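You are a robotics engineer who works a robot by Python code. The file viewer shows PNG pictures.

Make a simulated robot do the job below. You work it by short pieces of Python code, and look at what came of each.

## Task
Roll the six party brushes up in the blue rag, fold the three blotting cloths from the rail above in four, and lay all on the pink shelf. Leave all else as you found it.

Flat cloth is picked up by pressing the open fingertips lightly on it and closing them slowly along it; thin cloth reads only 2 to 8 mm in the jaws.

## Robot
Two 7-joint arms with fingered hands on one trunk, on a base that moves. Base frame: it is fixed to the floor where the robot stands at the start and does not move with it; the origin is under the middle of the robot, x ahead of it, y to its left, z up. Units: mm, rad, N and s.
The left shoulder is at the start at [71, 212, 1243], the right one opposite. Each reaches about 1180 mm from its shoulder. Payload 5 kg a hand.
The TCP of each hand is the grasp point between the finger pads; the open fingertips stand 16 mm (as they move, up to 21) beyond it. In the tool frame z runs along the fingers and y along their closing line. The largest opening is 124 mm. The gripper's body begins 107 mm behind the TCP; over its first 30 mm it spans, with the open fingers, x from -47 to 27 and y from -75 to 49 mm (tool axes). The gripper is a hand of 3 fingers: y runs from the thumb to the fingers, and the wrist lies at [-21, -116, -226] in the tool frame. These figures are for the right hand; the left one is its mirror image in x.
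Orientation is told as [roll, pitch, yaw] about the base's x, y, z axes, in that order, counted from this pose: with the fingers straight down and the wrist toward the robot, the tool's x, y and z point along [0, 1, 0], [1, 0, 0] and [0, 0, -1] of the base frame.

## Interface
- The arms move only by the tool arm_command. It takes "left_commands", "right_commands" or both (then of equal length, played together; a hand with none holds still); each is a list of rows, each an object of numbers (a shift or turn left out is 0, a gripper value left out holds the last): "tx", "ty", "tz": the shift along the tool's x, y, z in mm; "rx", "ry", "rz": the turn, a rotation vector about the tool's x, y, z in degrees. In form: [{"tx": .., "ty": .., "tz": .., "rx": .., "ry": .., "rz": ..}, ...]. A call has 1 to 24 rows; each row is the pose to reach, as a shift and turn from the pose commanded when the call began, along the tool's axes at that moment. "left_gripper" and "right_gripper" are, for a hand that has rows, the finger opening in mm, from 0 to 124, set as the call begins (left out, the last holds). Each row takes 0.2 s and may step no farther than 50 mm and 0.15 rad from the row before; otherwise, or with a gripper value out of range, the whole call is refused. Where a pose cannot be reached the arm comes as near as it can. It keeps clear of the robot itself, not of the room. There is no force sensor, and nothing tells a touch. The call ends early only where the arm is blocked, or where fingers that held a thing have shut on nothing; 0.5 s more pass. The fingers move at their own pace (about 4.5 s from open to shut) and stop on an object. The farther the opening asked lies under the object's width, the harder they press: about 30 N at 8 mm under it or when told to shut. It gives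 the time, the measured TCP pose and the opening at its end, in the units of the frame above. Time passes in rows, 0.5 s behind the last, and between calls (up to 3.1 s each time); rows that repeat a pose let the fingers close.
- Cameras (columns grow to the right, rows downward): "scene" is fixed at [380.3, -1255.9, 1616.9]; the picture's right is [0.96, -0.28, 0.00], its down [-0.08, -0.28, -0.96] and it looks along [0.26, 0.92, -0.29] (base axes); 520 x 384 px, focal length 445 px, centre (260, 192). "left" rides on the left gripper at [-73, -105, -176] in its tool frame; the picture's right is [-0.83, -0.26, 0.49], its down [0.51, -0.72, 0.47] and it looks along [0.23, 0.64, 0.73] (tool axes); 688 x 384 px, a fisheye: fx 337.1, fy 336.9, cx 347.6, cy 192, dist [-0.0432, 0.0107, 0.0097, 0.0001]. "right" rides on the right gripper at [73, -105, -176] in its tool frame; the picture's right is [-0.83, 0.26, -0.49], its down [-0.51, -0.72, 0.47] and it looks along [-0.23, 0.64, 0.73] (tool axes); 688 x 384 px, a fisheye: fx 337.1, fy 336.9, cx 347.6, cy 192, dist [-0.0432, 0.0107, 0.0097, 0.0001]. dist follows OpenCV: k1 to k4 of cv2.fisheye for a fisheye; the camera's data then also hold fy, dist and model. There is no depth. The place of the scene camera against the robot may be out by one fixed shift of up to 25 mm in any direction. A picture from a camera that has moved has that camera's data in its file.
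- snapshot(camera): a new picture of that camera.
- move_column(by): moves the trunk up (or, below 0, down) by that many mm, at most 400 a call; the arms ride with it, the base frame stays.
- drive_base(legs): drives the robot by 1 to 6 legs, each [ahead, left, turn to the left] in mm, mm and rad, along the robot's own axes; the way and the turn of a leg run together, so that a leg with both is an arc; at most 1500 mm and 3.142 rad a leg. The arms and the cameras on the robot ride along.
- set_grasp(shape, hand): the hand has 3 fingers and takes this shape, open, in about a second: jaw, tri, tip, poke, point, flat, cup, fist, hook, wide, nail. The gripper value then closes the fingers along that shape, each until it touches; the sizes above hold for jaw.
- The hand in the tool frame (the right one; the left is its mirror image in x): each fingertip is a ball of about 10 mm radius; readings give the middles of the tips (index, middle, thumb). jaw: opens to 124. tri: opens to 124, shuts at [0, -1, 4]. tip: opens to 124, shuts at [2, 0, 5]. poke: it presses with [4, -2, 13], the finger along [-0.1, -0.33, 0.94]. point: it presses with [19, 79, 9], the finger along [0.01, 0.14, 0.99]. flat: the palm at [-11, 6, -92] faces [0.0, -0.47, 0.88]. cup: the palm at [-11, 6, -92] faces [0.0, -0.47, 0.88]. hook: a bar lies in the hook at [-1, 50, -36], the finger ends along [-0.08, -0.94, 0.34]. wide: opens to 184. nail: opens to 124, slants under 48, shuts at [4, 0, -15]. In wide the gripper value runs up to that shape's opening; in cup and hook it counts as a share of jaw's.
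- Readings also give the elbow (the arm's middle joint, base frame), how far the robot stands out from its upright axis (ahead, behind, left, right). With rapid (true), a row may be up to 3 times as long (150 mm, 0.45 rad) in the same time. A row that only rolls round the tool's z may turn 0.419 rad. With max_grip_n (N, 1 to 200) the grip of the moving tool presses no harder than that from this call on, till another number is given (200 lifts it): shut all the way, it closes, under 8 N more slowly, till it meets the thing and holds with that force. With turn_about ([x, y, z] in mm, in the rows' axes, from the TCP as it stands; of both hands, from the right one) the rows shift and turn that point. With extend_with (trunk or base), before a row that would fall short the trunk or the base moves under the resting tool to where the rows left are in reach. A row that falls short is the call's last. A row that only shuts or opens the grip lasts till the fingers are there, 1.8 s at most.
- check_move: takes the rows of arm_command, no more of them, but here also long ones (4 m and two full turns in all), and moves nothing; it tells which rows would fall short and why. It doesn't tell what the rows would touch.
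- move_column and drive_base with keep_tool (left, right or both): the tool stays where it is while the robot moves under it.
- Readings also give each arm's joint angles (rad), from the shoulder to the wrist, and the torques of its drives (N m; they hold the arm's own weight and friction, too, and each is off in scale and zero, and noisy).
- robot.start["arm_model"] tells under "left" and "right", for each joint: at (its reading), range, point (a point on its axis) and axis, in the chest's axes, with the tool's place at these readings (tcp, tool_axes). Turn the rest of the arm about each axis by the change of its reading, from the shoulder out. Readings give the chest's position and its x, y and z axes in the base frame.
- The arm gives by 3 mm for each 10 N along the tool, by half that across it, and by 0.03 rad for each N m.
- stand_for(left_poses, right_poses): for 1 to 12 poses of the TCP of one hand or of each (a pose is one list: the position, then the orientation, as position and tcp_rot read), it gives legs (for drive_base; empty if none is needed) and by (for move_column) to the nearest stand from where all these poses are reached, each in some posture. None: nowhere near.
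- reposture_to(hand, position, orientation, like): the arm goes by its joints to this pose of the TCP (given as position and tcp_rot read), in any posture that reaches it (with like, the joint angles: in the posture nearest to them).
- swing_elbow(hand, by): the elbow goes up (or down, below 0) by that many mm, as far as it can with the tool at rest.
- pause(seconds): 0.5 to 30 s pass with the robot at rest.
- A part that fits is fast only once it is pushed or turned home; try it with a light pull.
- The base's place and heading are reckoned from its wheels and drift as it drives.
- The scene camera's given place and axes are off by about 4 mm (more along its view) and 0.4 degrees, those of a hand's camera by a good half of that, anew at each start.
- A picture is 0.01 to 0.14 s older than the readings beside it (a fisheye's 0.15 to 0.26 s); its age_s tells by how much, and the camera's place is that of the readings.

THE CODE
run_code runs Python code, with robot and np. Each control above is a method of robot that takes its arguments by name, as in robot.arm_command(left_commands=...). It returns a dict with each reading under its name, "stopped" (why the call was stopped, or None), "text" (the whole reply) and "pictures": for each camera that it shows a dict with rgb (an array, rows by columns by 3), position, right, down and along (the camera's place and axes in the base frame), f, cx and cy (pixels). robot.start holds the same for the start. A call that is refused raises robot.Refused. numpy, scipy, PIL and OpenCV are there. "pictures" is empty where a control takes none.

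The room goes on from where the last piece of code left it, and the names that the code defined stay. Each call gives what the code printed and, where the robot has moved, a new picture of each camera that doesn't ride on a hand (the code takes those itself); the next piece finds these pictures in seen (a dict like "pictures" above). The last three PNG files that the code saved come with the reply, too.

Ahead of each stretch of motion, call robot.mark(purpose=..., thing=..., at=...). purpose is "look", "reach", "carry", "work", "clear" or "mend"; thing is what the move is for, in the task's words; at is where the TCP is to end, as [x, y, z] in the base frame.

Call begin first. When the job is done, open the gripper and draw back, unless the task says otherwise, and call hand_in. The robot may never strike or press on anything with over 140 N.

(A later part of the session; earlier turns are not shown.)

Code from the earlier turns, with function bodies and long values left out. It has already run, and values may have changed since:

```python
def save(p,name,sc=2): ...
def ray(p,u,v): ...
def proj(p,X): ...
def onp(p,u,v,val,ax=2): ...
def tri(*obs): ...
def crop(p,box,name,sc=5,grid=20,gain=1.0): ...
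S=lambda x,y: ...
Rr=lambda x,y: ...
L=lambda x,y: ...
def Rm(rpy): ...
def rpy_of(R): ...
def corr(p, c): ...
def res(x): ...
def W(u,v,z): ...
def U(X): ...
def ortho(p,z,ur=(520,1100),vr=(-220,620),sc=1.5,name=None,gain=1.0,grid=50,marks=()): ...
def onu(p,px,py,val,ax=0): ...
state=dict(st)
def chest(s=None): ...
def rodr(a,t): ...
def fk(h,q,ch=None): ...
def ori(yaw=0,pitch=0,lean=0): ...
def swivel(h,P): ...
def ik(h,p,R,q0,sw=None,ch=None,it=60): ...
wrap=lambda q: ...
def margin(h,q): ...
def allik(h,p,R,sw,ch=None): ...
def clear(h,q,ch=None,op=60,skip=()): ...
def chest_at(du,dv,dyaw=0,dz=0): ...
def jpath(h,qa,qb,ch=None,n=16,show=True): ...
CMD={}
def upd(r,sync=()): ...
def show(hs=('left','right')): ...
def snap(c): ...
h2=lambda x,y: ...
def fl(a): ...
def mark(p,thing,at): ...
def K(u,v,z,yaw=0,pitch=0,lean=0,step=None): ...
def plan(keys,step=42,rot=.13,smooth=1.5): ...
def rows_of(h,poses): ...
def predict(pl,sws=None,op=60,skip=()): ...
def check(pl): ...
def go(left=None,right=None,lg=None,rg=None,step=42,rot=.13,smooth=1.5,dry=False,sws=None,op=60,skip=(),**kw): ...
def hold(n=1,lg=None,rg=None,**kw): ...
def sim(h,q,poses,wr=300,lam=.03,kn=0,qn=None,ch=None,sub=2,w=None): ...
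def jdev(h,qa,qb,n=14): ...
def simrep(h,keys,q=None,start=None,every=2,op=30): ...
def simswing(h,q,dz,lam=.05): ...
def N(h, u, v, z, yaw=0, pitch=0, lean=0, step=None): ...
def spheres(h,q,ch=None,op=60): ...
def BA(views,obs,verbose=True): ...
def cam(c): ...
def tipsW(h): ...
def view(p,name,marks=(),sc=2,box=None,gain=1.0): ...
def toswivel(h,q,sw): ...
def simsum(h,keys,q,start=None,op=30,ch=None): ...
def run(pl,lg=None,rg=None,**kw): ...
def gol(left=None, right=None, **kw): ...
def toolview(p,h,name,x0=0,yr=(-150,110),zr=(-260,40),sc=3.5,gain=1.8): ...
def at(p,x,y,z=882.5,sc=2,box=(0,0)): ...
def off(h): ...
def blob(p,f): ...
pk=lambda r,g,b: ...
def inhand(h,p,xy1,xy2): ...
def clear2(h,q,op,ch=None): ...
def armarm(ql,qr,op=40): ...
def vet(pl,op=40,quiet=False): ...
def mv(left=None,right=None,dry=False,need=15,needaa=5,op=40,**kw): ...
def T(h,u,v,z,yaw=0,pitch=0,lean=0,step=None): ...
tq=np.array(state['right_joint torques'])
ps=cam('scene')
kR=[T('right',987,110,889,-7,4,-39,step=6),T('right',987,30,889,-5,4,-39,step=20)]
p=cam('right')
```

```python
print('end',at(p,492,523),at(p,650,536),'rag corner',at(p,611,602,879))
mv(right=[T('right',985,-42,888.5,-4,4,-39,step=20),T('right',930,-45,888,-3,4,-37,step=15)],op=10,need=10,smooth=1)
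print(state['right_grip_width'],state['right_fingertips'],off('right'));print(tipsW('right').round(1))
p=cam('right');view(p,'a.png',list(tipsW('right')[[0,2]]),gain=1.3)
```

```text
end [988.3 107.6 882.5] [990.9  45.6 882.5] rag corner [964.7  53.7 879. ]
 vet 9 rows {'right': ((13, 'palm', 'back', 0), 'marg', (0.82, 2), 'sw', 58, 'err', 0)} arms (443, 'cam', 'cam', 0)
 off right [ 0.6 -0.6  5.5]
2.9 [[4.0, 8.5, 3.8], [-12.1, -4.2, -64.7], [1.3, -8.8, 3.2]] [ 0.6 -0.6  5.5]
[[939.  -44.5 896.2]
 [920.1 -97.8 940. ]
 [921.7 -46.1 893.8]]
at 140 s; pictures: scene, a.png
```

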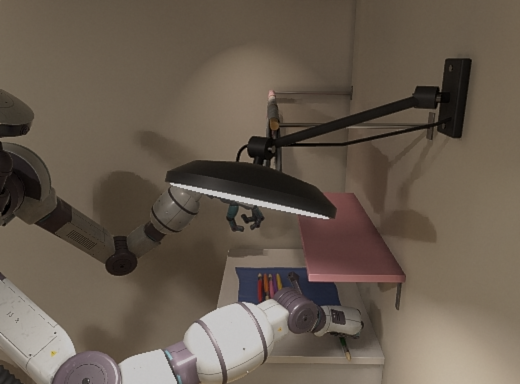

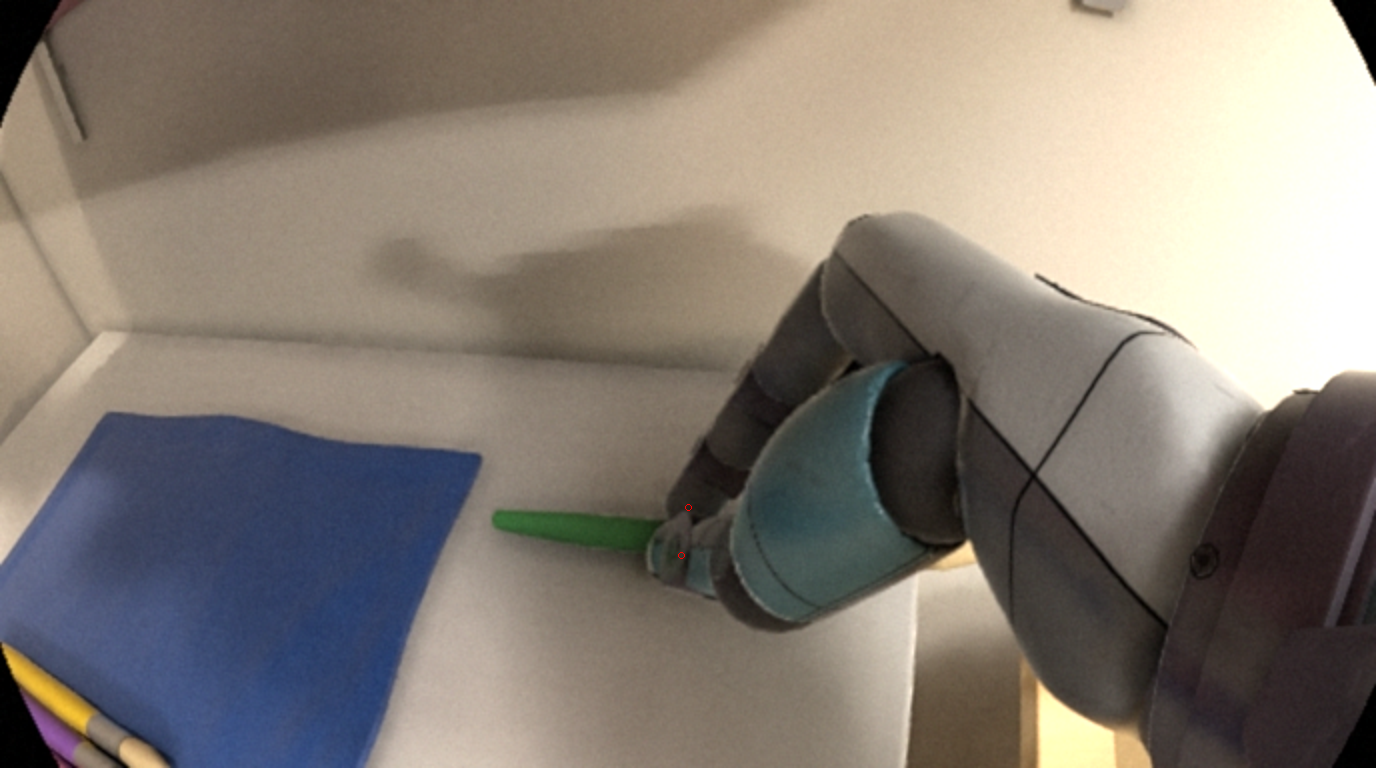

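```python
mv(right=[T('right',835,-48,889,-3,4,-36,step=18)],op=10,need=10,smooth=1.5)
print(state['right_grip_width'],off('right'));print(tipsW('right').round(1))
run({'right':[T('right',835,-48,893,-3,4,-36)[:2]]*2},rg=22)
SOFT=[]
mv(right=[T('right',835,-48,910,-3,4,-34,step=12),T('right',820,-45,950,0,3,-5)],op=20)
r=upd(robot.set_grasp(shape='nail',hand='right'))
p=cam('right');view(p,'a.png',gain=1.2);ortho(p,882.5,ur=(700,1000),vr=(-170,130),sc=3,name='b.png',grid=20)
ps=cam('scene');ortho(ps,882.5,ur=(700,1000),vr=(-170,130),sc=3,name='c.png',grid=20)
```

```text
vet 7 rows {'right': ((33, 'cam', 'shelf', 0), 'marg', (0.92, 4), 'sw', 60, 'err', 0)} arms (423, 'cam', 'cam', 6)
 off right [ 2.9 -0.8  5.3]
2.1 [ 2.9 -0.8  5.3]
[[ 847.5  -47.9  895.9]
 [ 828.1 -104.5  946.8]
 [ 830.6  -49.9  895.1]]
 vet 7 rows {'right': ((20, 'palm', 'shelf', 6), 'marg', (0.63, 6), 'sw', 64, 'err', 0)} arms (320, 'cam', 'cam', 6)
at 146 s; pictures: scene, a.png, b.png, c.png
```

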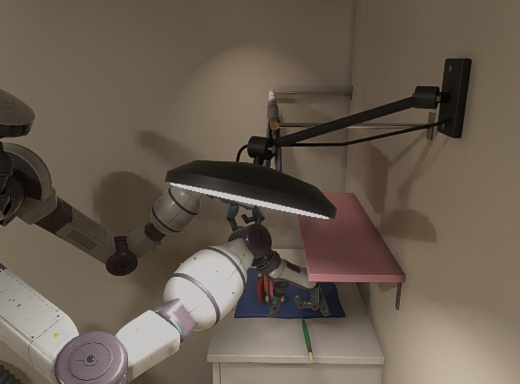

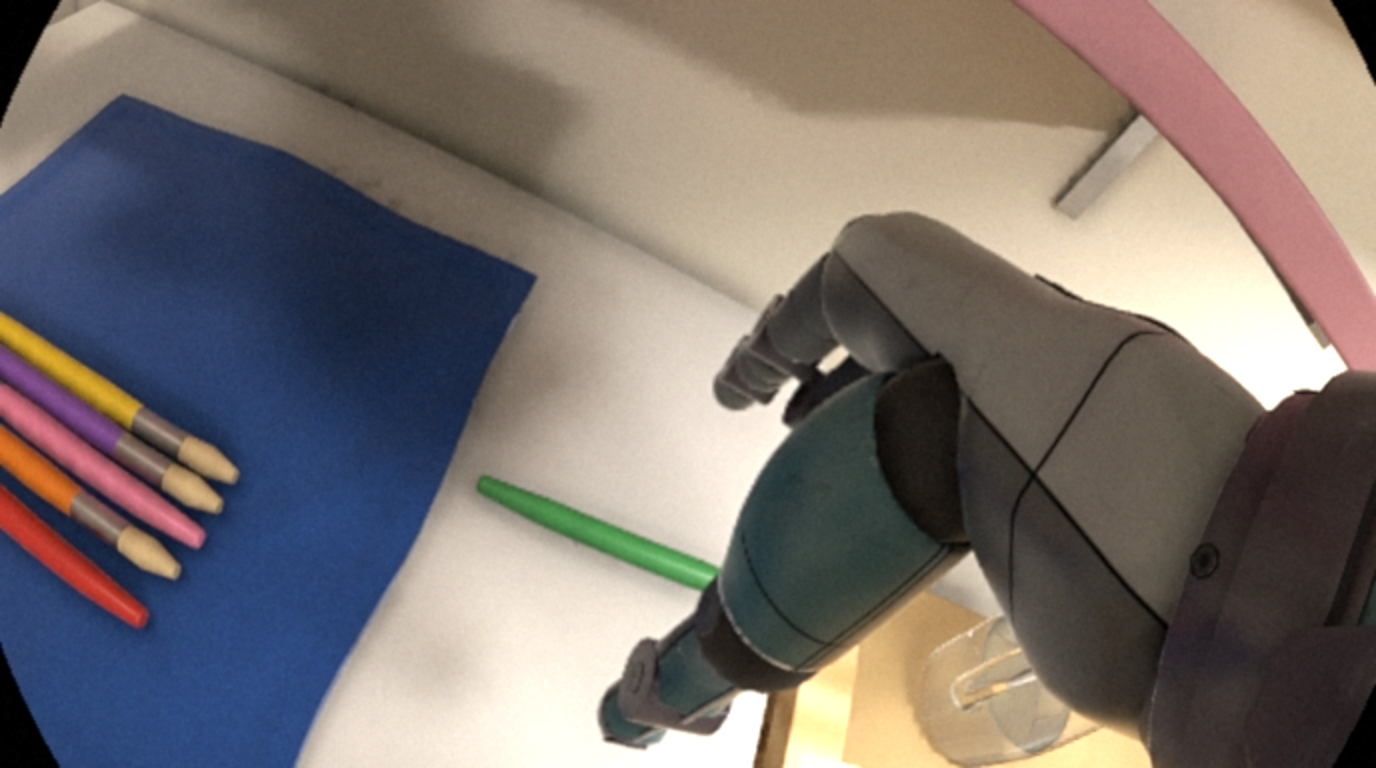

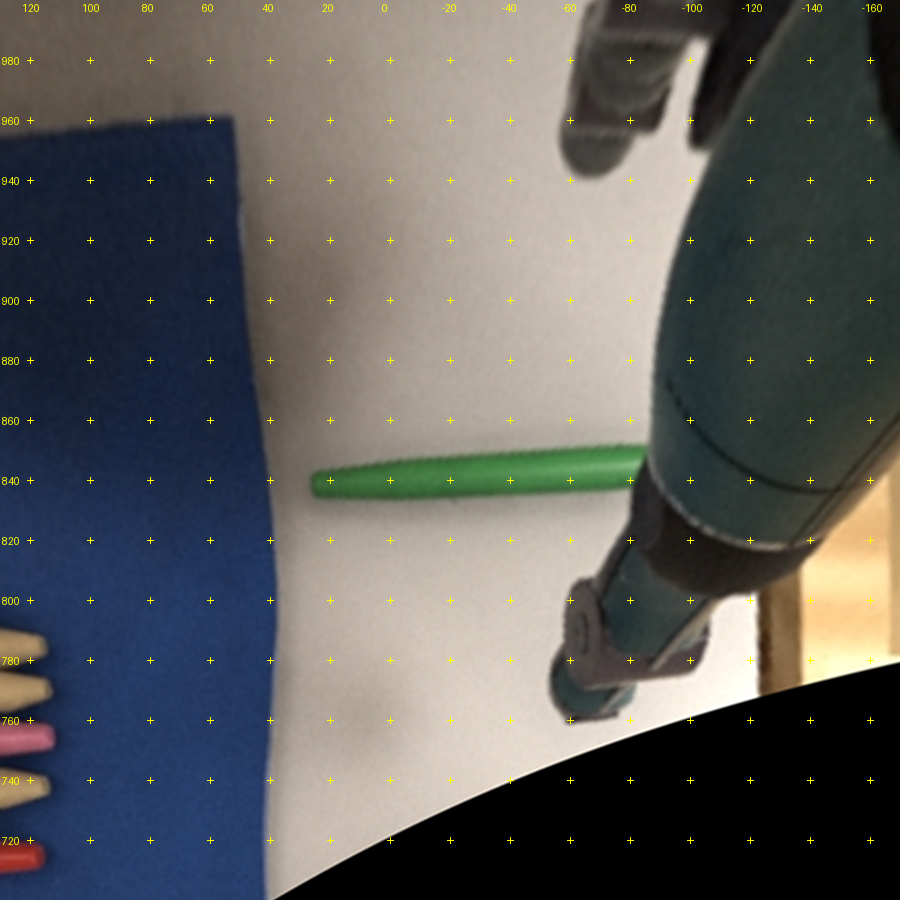

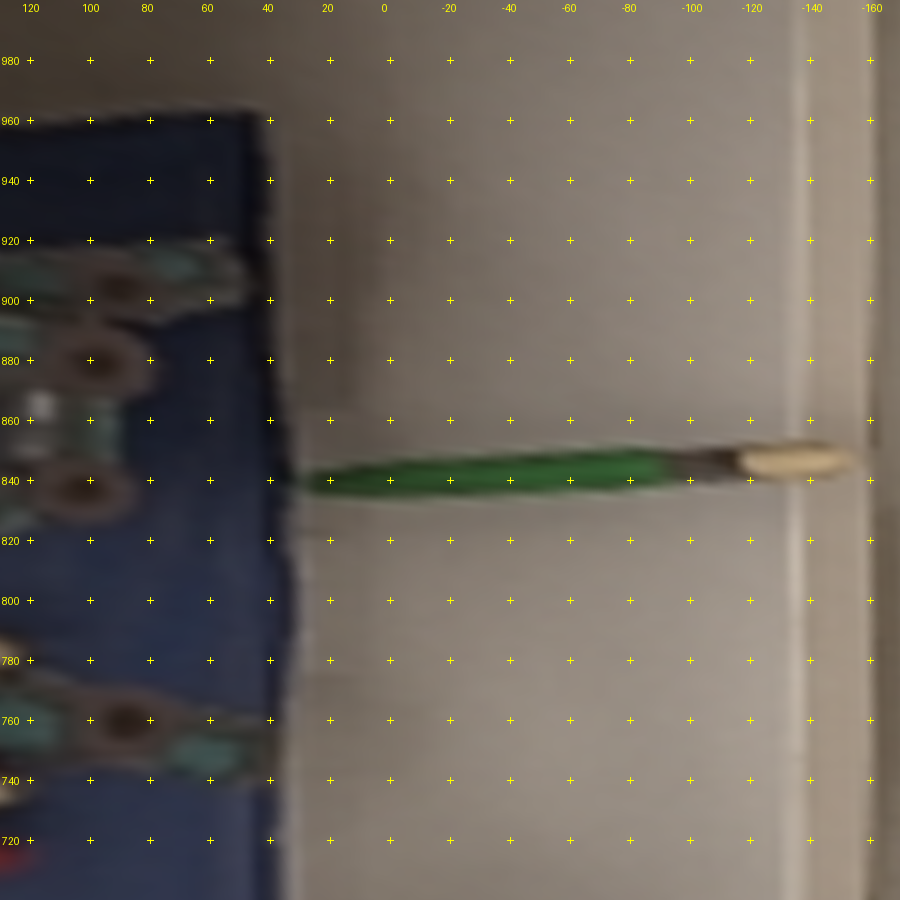

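```python
mark('reach','green party brush',(843,-54,872))
mv(right=[N('right',843,-54,912,3,0,10,step=7)],rg=26,op=26)
print(state['right_grip_width'],state['right_fingertips'])
p=cam('right');view(p,'a.png',[(839,25,882.5),(843,-54,882.5)]+list(tipsW('right')[[0,2]]),gain=1.2)
```

```text
vet 11 rows {'right': ((22, 'palm', 'shelf', 0), 'marg', (0.57, 6), 'sw', 67, 'err', 0)} arms (317, 'cam', 'cam', 4)
27.9 [[4.6, 21.9, -14.7], [-13.2, -5.3, -55.6], [2.5, -24.3, -16.9]]
at 149 s; pictures: scene, a.png
```

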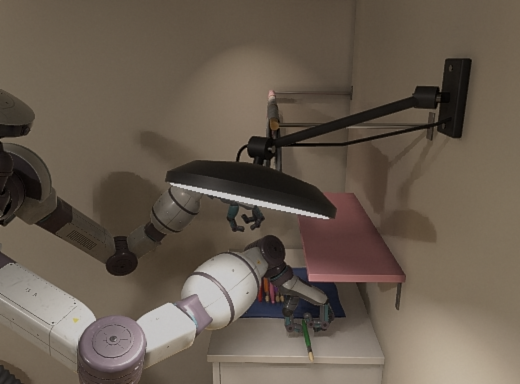

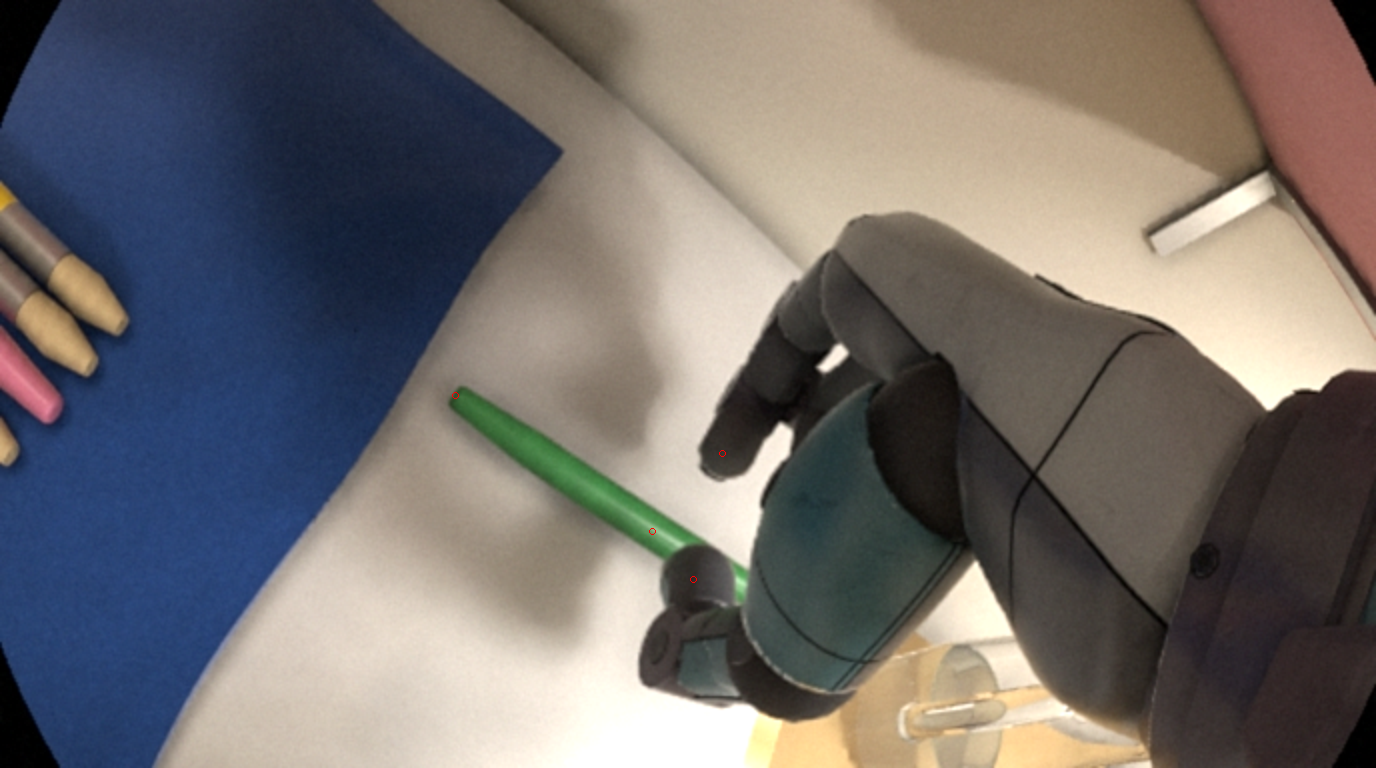

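```python
mv(right=[N('right',843,-54,886,3,0,10,step=14)],smooth=1,op=26);print(off('right'),state['right_fingertips'])
assert off('right')[2]<5.5
hold(3,rg=0,max_grip_n=9);print(state['right_grip_width'],state['right_fingertips'])
assert state['right_grip_width']>2
mark('carry','green party brush',(740,213,893))
mv(right=[N('right',841,-54,904,3,0,10,step=8),N('right',800,20,935,3,0,10,step=30),N('right',742,213,925,1.5,0,10,step=40)],smooth=1.2,op=10)
print(state['right_grip_width'])
p=cam('right');view(p,'a.png',gain=1.2)
pl_=cam('left');view(pl_,'b.png',gain=1.3,sc=4,box=(400,0,688,300))
```

```text
vet 3 rows {'right': ((39, 'wrist', 'shelf', 0), 'marg', (0.58, 6), 'sw', 68, 'err', 0)} arms (321, 'cam', 'cam', 0)
 off right [ 0.7 -0.2  1.6]
[ 0.7 -0.2  1.6] [[5.2, 22.5, -15.2], [-13.2, -5.3, -55.6], [2.6, -24.4, -17.0]]
8.2 [[6.2, 11.9, -14.7], [-12.9, -4.5, -66.9], [2.8, -16.5, -17.3]]
 vet 12 rows {'right': ((39, 'wrist', 'shelf', 0), 'marg', (0.33, 6), 'sw', 63, 'err', 0)} arms (66, 'cam', 'cam', 11)
7.2
at 155 s; pictures: scene, a.png, b.png
```

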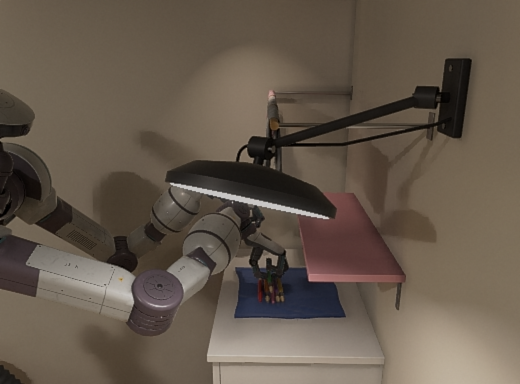

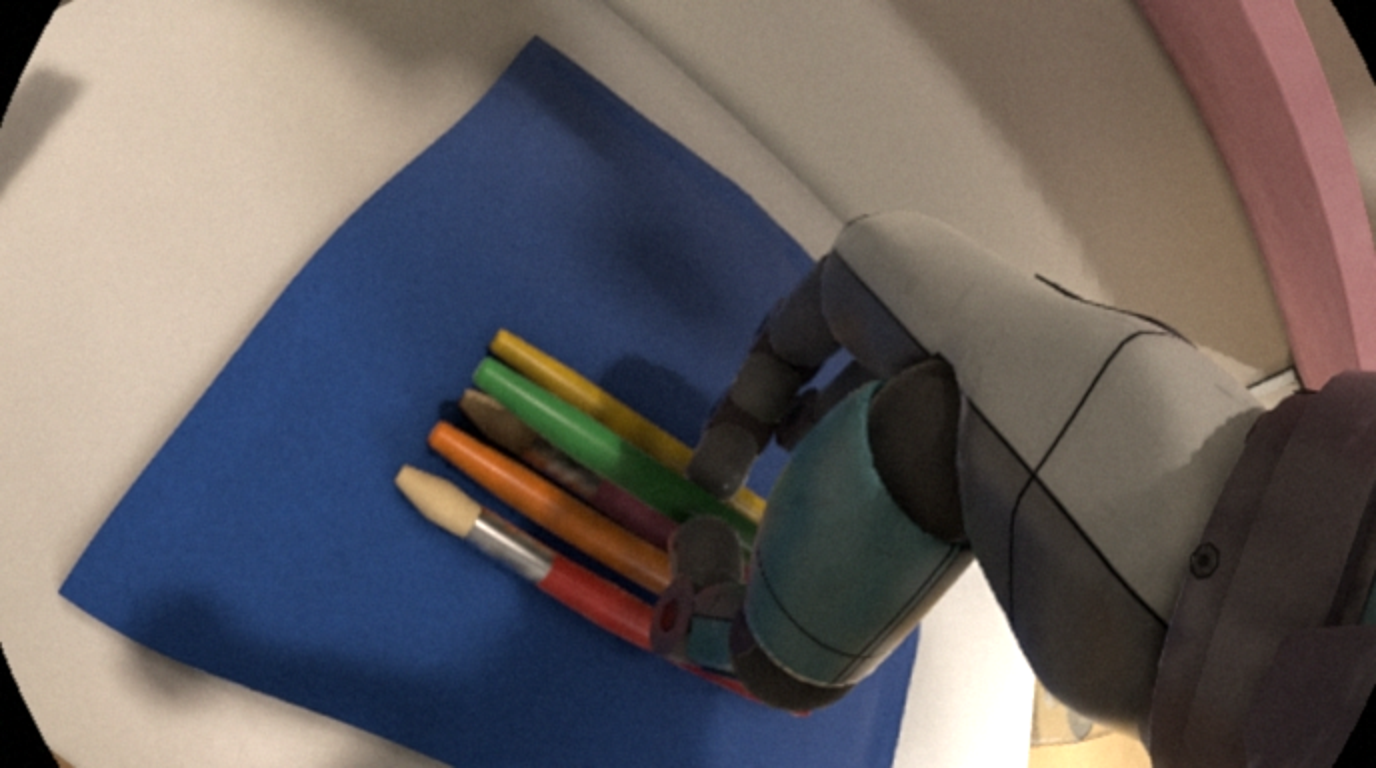

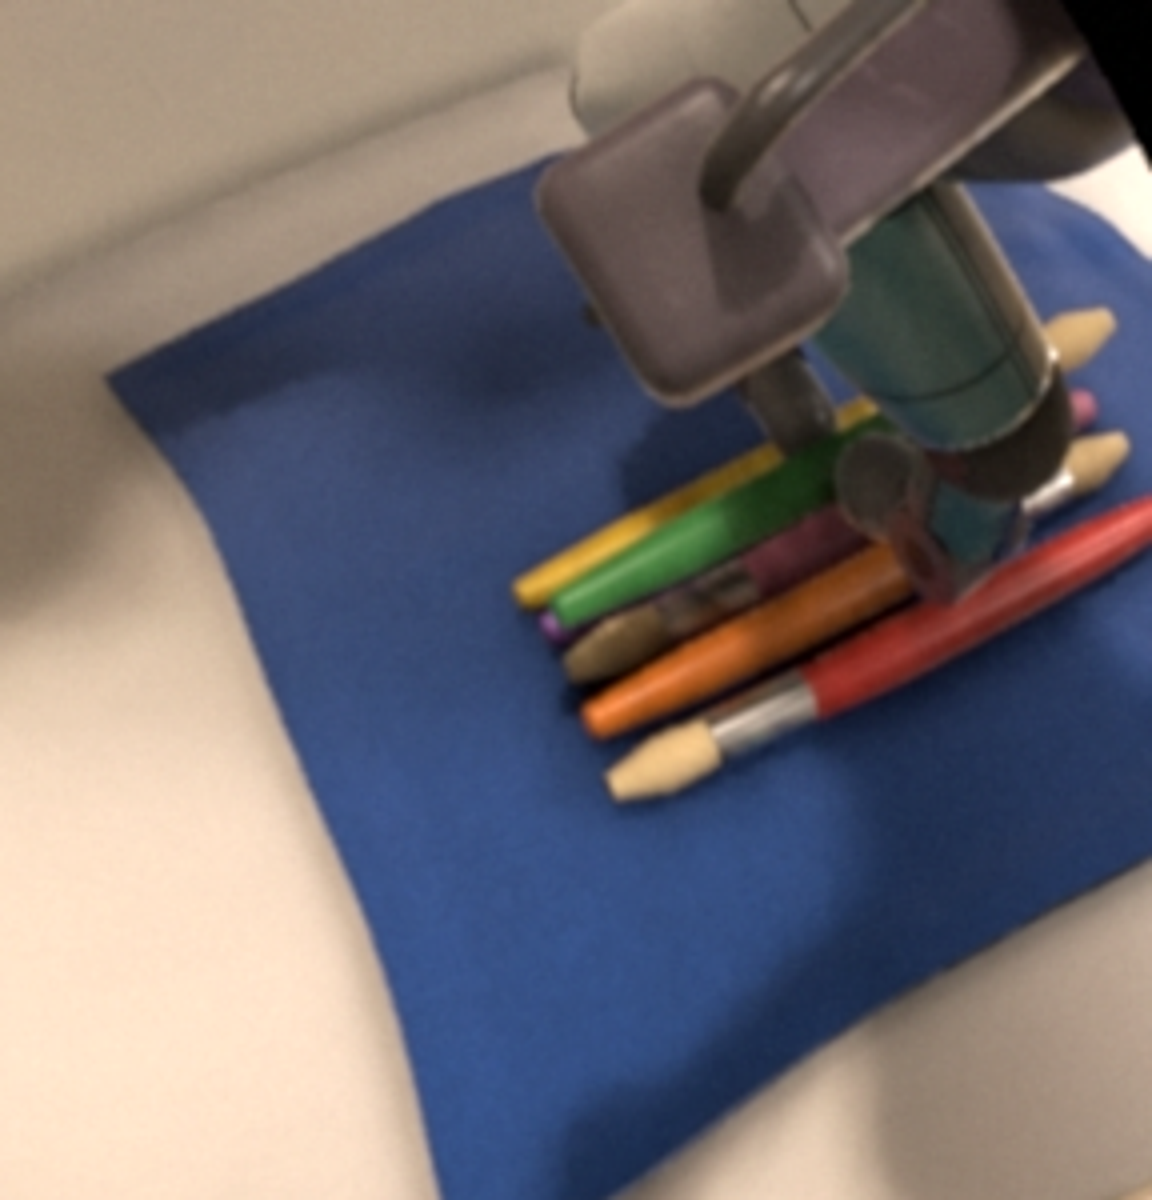

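```python
mv(right=[N('right',741,213,906,1.5,0,10,step=12)],smooth=1,op=10);print(off('right'))
mark('clear','green party brush',(700,150,950))
run({'right':[CMD['right']]*2},rg=19)
mark('reach','blue rag (near edge)',(675,84,893))
mv(right=[N('right',741,211,930,1.5,0,9,step=22),K(690,110,950,0,2,0)],left=[K(660,440,980,10,7,0),K(660,340,950,0,2,0)],op=20)
upd(robot.set_grasp(shape='jaw',hand='right'));upd(robot.set_grasp(shape='jaw',hand='left'))
show()
pr=cam('right');pl_=cam('left');ortho(pr,880,ur=(580,1000),vr=(0,420),sc=2.5,name='a.png',gain=1.3,grid=20);ortho(pl_,880,ur=(580,1000),vr=(0,420),sc=2.5,name='b.png',gain=1.3,grid=20)
ps=cam('scene');view(ps,'c.png',sc=6,box=(180,200,400,370),gain=1.4)
```

```text
vet 3 rows {'right': ((90, 'palm', 'shelf', 0), 'marg', (0.33, 6), 'sw', 63, 'err', 0)} arms (67, 'cam', 'wrist', 0)
[ 0.3 -0.  -0.5]
 vet 6 rows {'left': ((63, 'elbow', 'leftwall', 0), 'marg', (0.33, 6), 'sw', 21, 'err', 0), 'right': ((85, 'palm', 'shelf', 2), 'marg', (0.29, 6), 'sw', 61, 'err', 0)} arms (32, 'cam', 'cam', 4)
left tcp [659.5 340.4 950.3] ypl [0.1 1.6 0.1] w 113.0 q [ 1.03  0.35 -0.13  1.87  0.44 -1.69  0.1 ] sw 21 elb [205. 392. 882.] (94, 'elbow', 'leftwall')
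right tcp [690.2 109.8 949.5] ypl [ 0.1  2.2 -0.1] w 117.2 q [ 1.54  0.41 -1.1   1.81  0.48 -1.72  1.23] sw 61 elb [ 458. -322. 1040.] (103, 'palm', 'shelf')
t 161.3 stopped None base [-78.3, -7.9, -0.133] chest [-25.4, -17.6, 1252.2] [-438.0, 126.0]
at 163 s; pictures: scene, a.png, b.png, c.png
```

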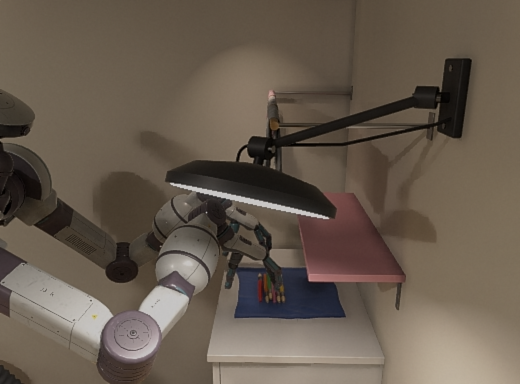

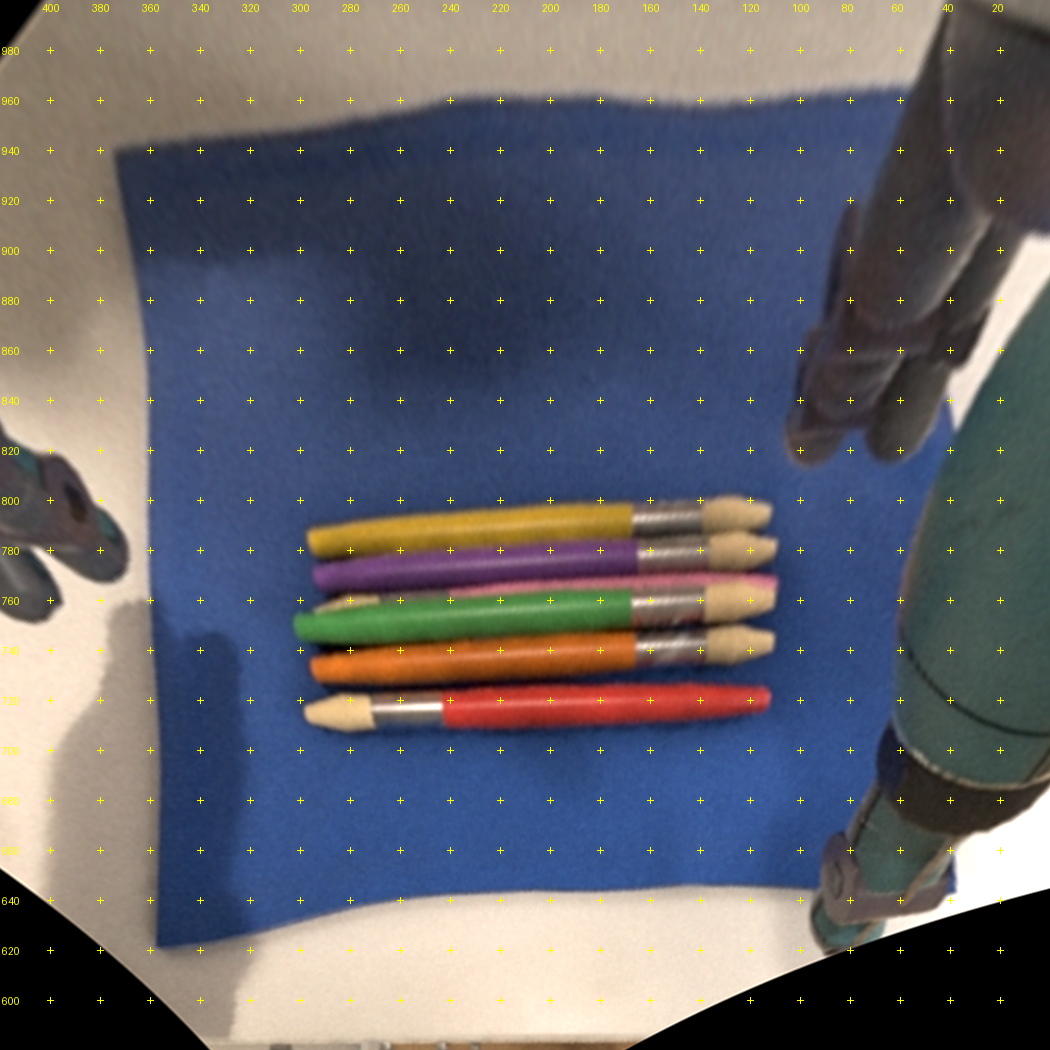

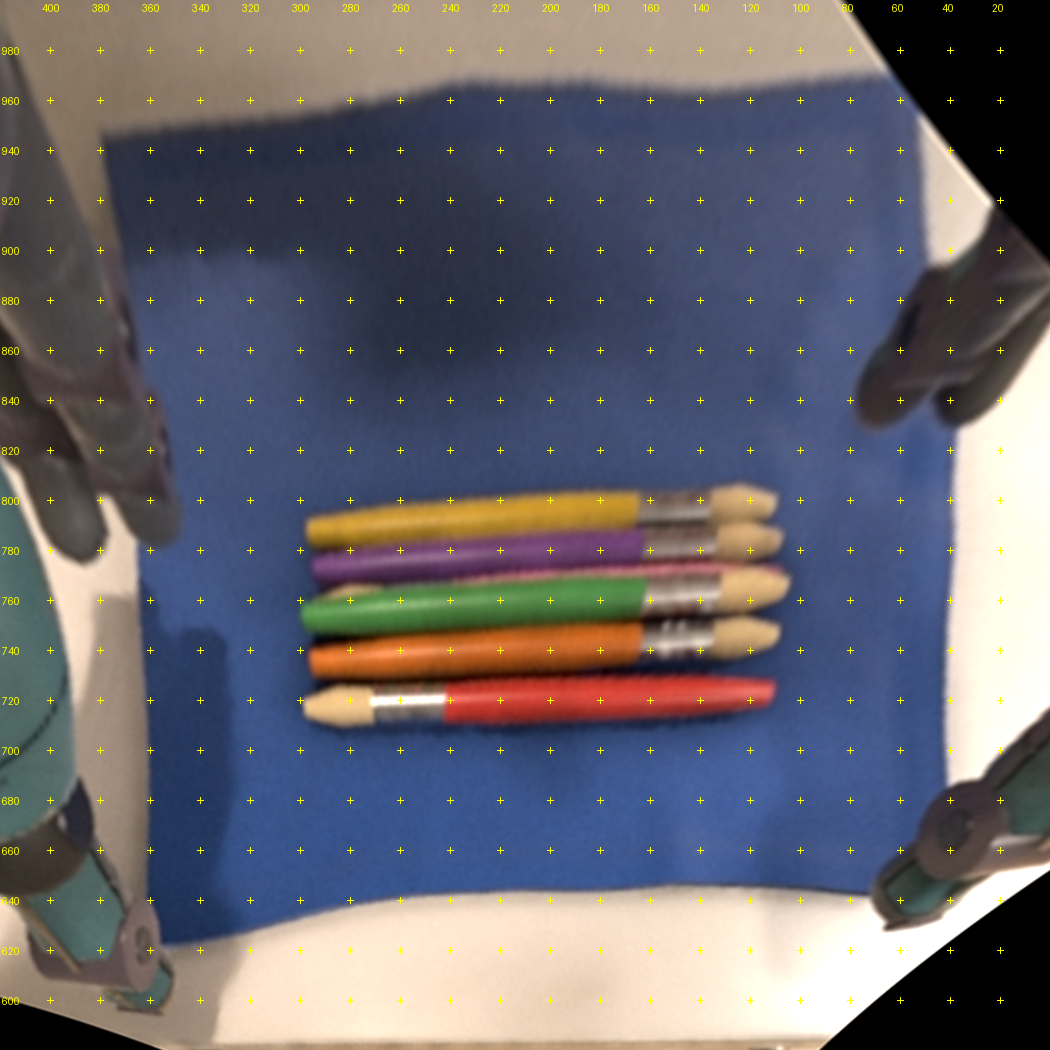

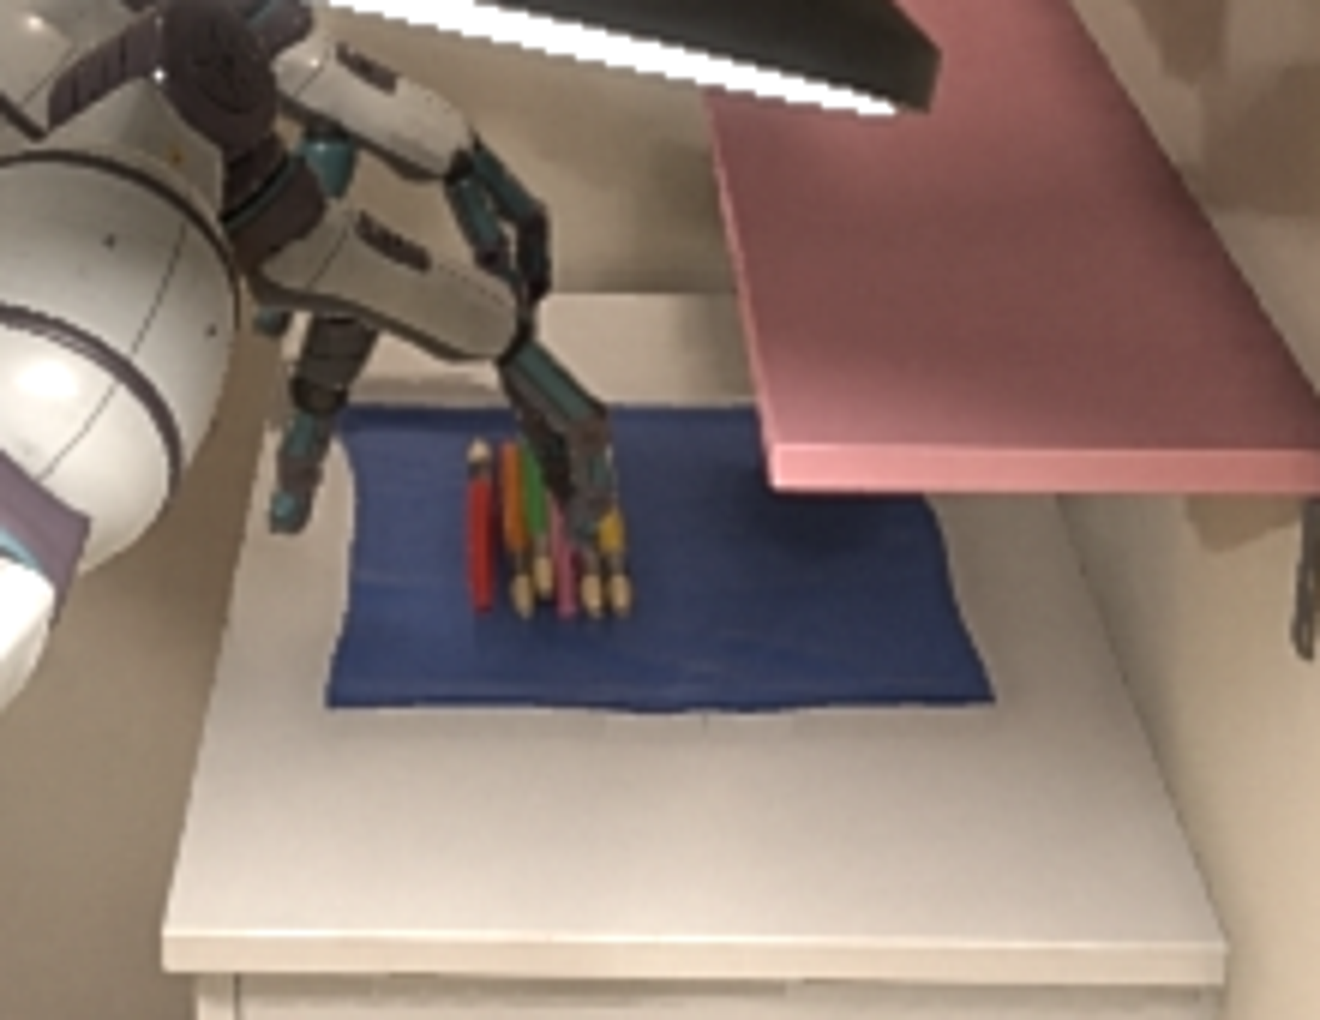

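```python
mv(right=[K(677,86,906,0,2,0,step=6),K(677,86,894,0,2,0,step=8)],left=[K(662,314,906,0,2,0,step=6),K(662,314,894,0,2,0,step=8)],lg=38,rg=38,smooth=1)
for h in('left','right'): print(h,off(h),state[h+'_grip_width'],tipsW(h).round(1).tolist())
pr=cam('right');pl_=cam('left');view(pr,'a.png',gain=1.3);view(pl_,'b.png',gain=1.3)
```

```text
vet 12 rows {'left': ((96, 'elbow', 'leftwall', 0), 'marg', (0.33, 6), 'sw', 21, 'err', 0), 'right': ((97, 'palm', 'table', 11), 'marg', (0.29, 6), 'sw', 62, 'err', 0)} arms (27, 'cam', 'cam', 9)
 off left [-1.6  0.2  3.4]
 off right [ 0.1 -0.2  1.5]
left [-1.6  0.2  3.4] 37.2 [[688.3, 306.7, 893.0], [689.8, 329.4, 893.6], [632.0, 314.9, 893.0]]
right [ 0.1 -0.2  1.5] 38.4 [[706.5, 93.9, 891.6], [706.7, 70.2, 891.4], [649.3, 85.9, 891.3]]
at 168 s; pictures: scene, a.png, b.png
```

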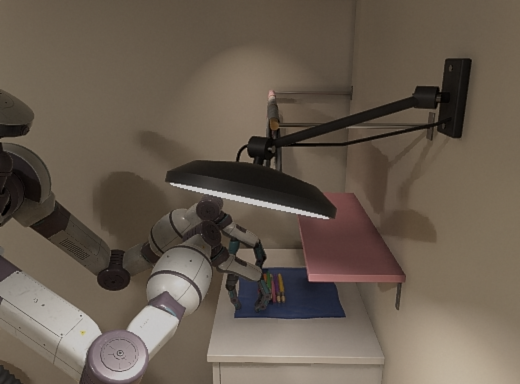

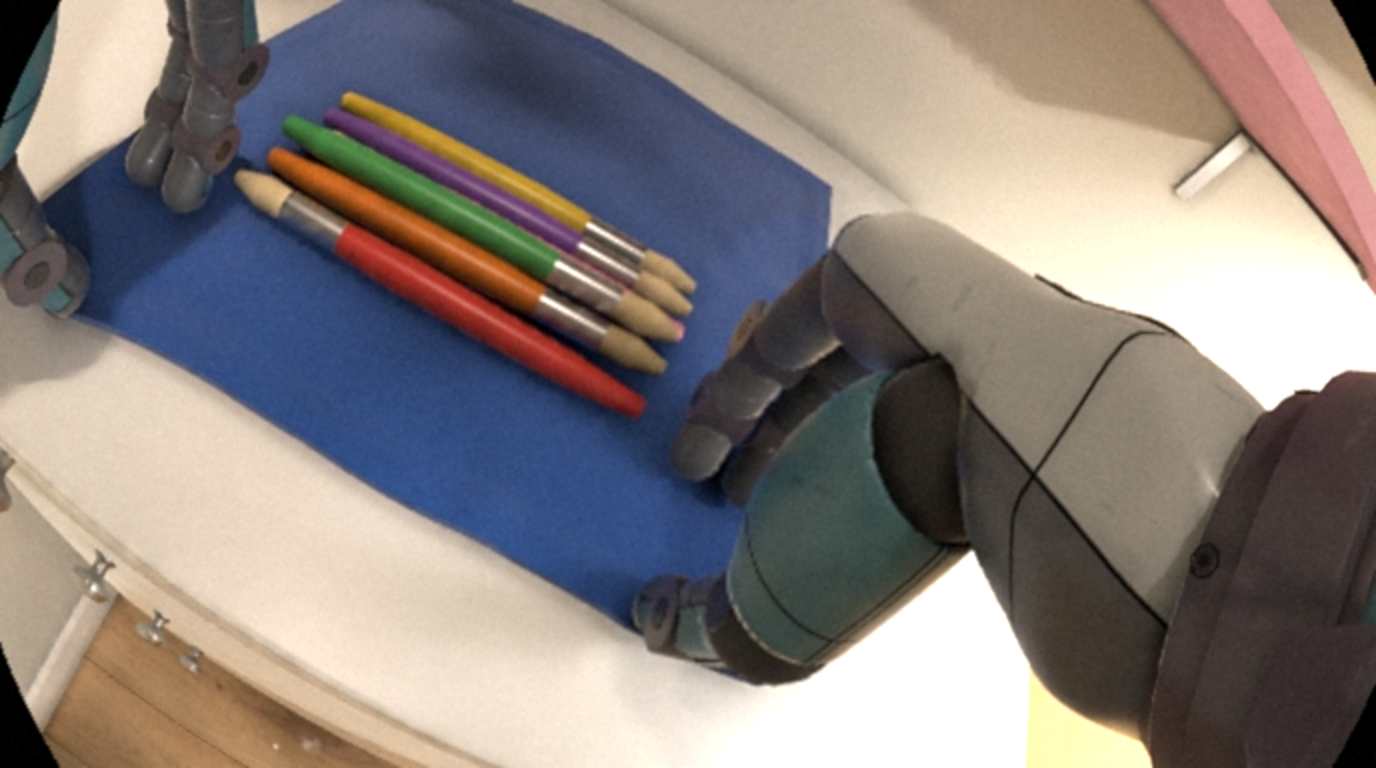

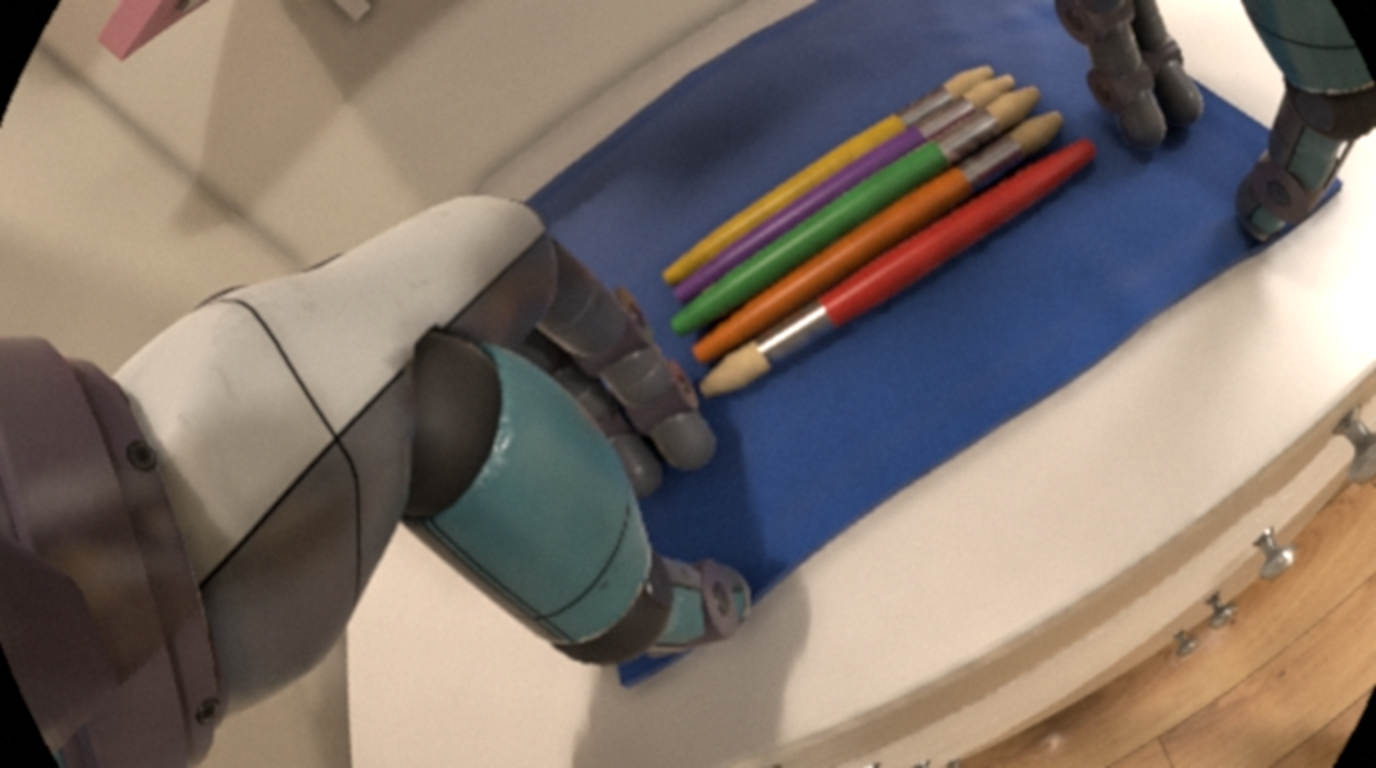

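```python
mark('work','blue rag (fold the flap over the brushes)',(830,86,900))
run({'left':[K(662,314,895.3,0,2,0)[:2]]*5,'right':[CMD['right']]*5},lg=0,rg=0,max_grip_n=15)
for h in('left','right'): print(h,off(h),state[h+'_grip_width'],tipsW(h).round(1).tolist())
print(state['t'])
pr=cam('right');pl_=cam('left');view(pr,'a.png',gain=1.3);view(pl_,'b.png',gain=1.3)
```

```text
off left [-1.  -0.1  2.9]
 off right [-0.1  0.1  1.8]
left [-1.  -0.1  2.9] 0.9 [[673.2, 305.6, 893.7], [670.2, 328.9, 892.0], [647.0, 313.6, 893.8]]
right [-0.1  0.1  1.8] 3.6 [[688.2, 93.9, 889.6], [686.5, 71.1, 890.2], [658.9, 85.5, 890.8]]
169.9
at 170 s; pictures: scene, a.png, b.png
```

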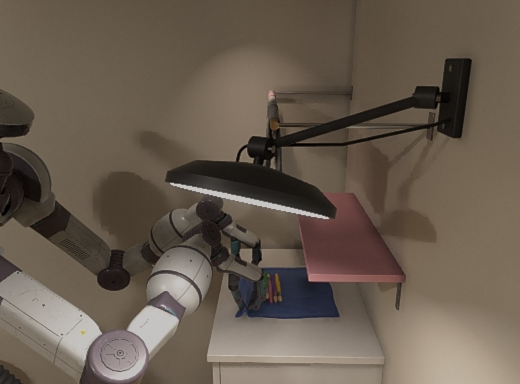

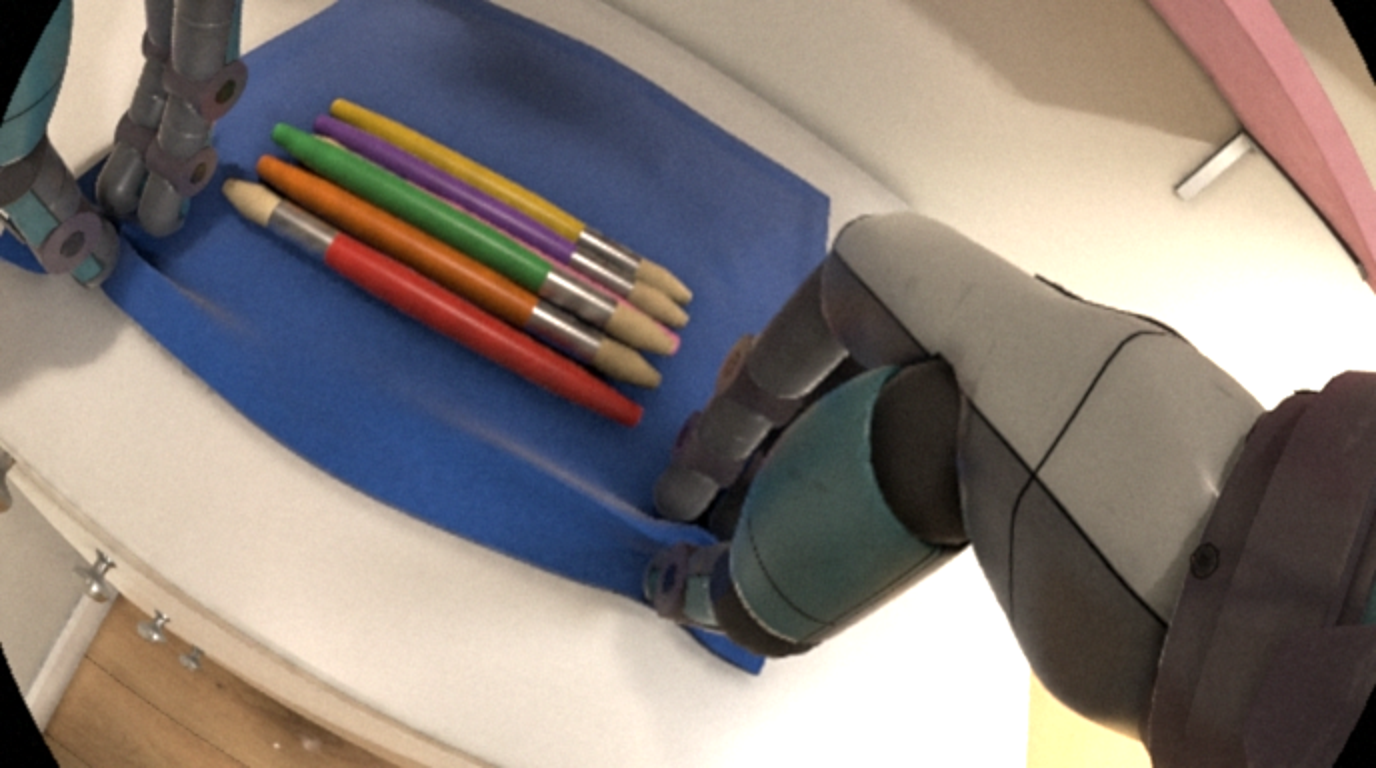

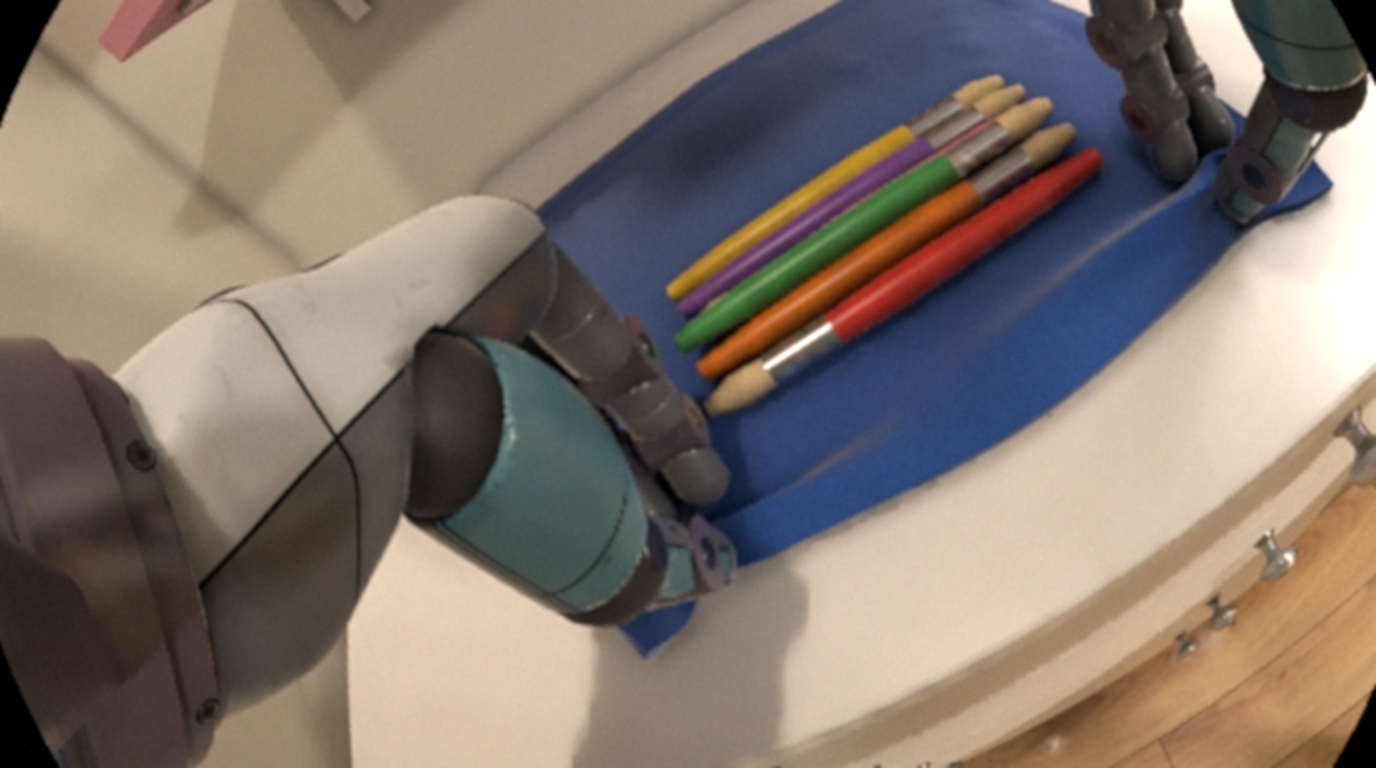

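```python
mv(right=[K(680,85,912,0,2,0,step=8),K(715,84,940,0,0,0,step=14),K(760,84,945,0,-2,0,step=14)],left=[K(667,315,913,0,2,0,step=8),K(710,316,942,0,0,0,step=14),K(764,316,947,0,-2,0,step=14)],op=10)
for h in('left','right'): print(h,off(h),state[h+'_grip_width'],state[h+'_fingertips'])
pr=cam('right');pl_=cam('left');view(pr,'a.png',gain=1.3);view(pl_,'b.png',gain=1.3)
ps=cam('scene');view(ps,'c.png',sc=7,box=(200,220,380,350),gain=1.6)
```

```text
vet 12 rows {'left': ((42, 'palm', 'shelf', 11), 'marg', (0.36, 6), 'sw', 20, 'err', 0), 'right': ((45, 'palm', 'shelf', 11), 'marg', (0.33, 6), 'sw', 61, 'err', 0)} arms (28, 'cam', 'cam', 0)
left [-1.4  1.1  0.1] 0.0 [[-9.2, 5.9, 4.8], [16.8, 4.5, 3.6], [1.3, -7.7, 2.6]]
right [0.2 0.  0.2] 0.0 [[8.0, 3.3, 4.9], [-16.4, 1.5, 3.0], [-1.8, -16.5, 3.5]]
at 174 s; pictures: scene, a.png, b.png, c.png
```

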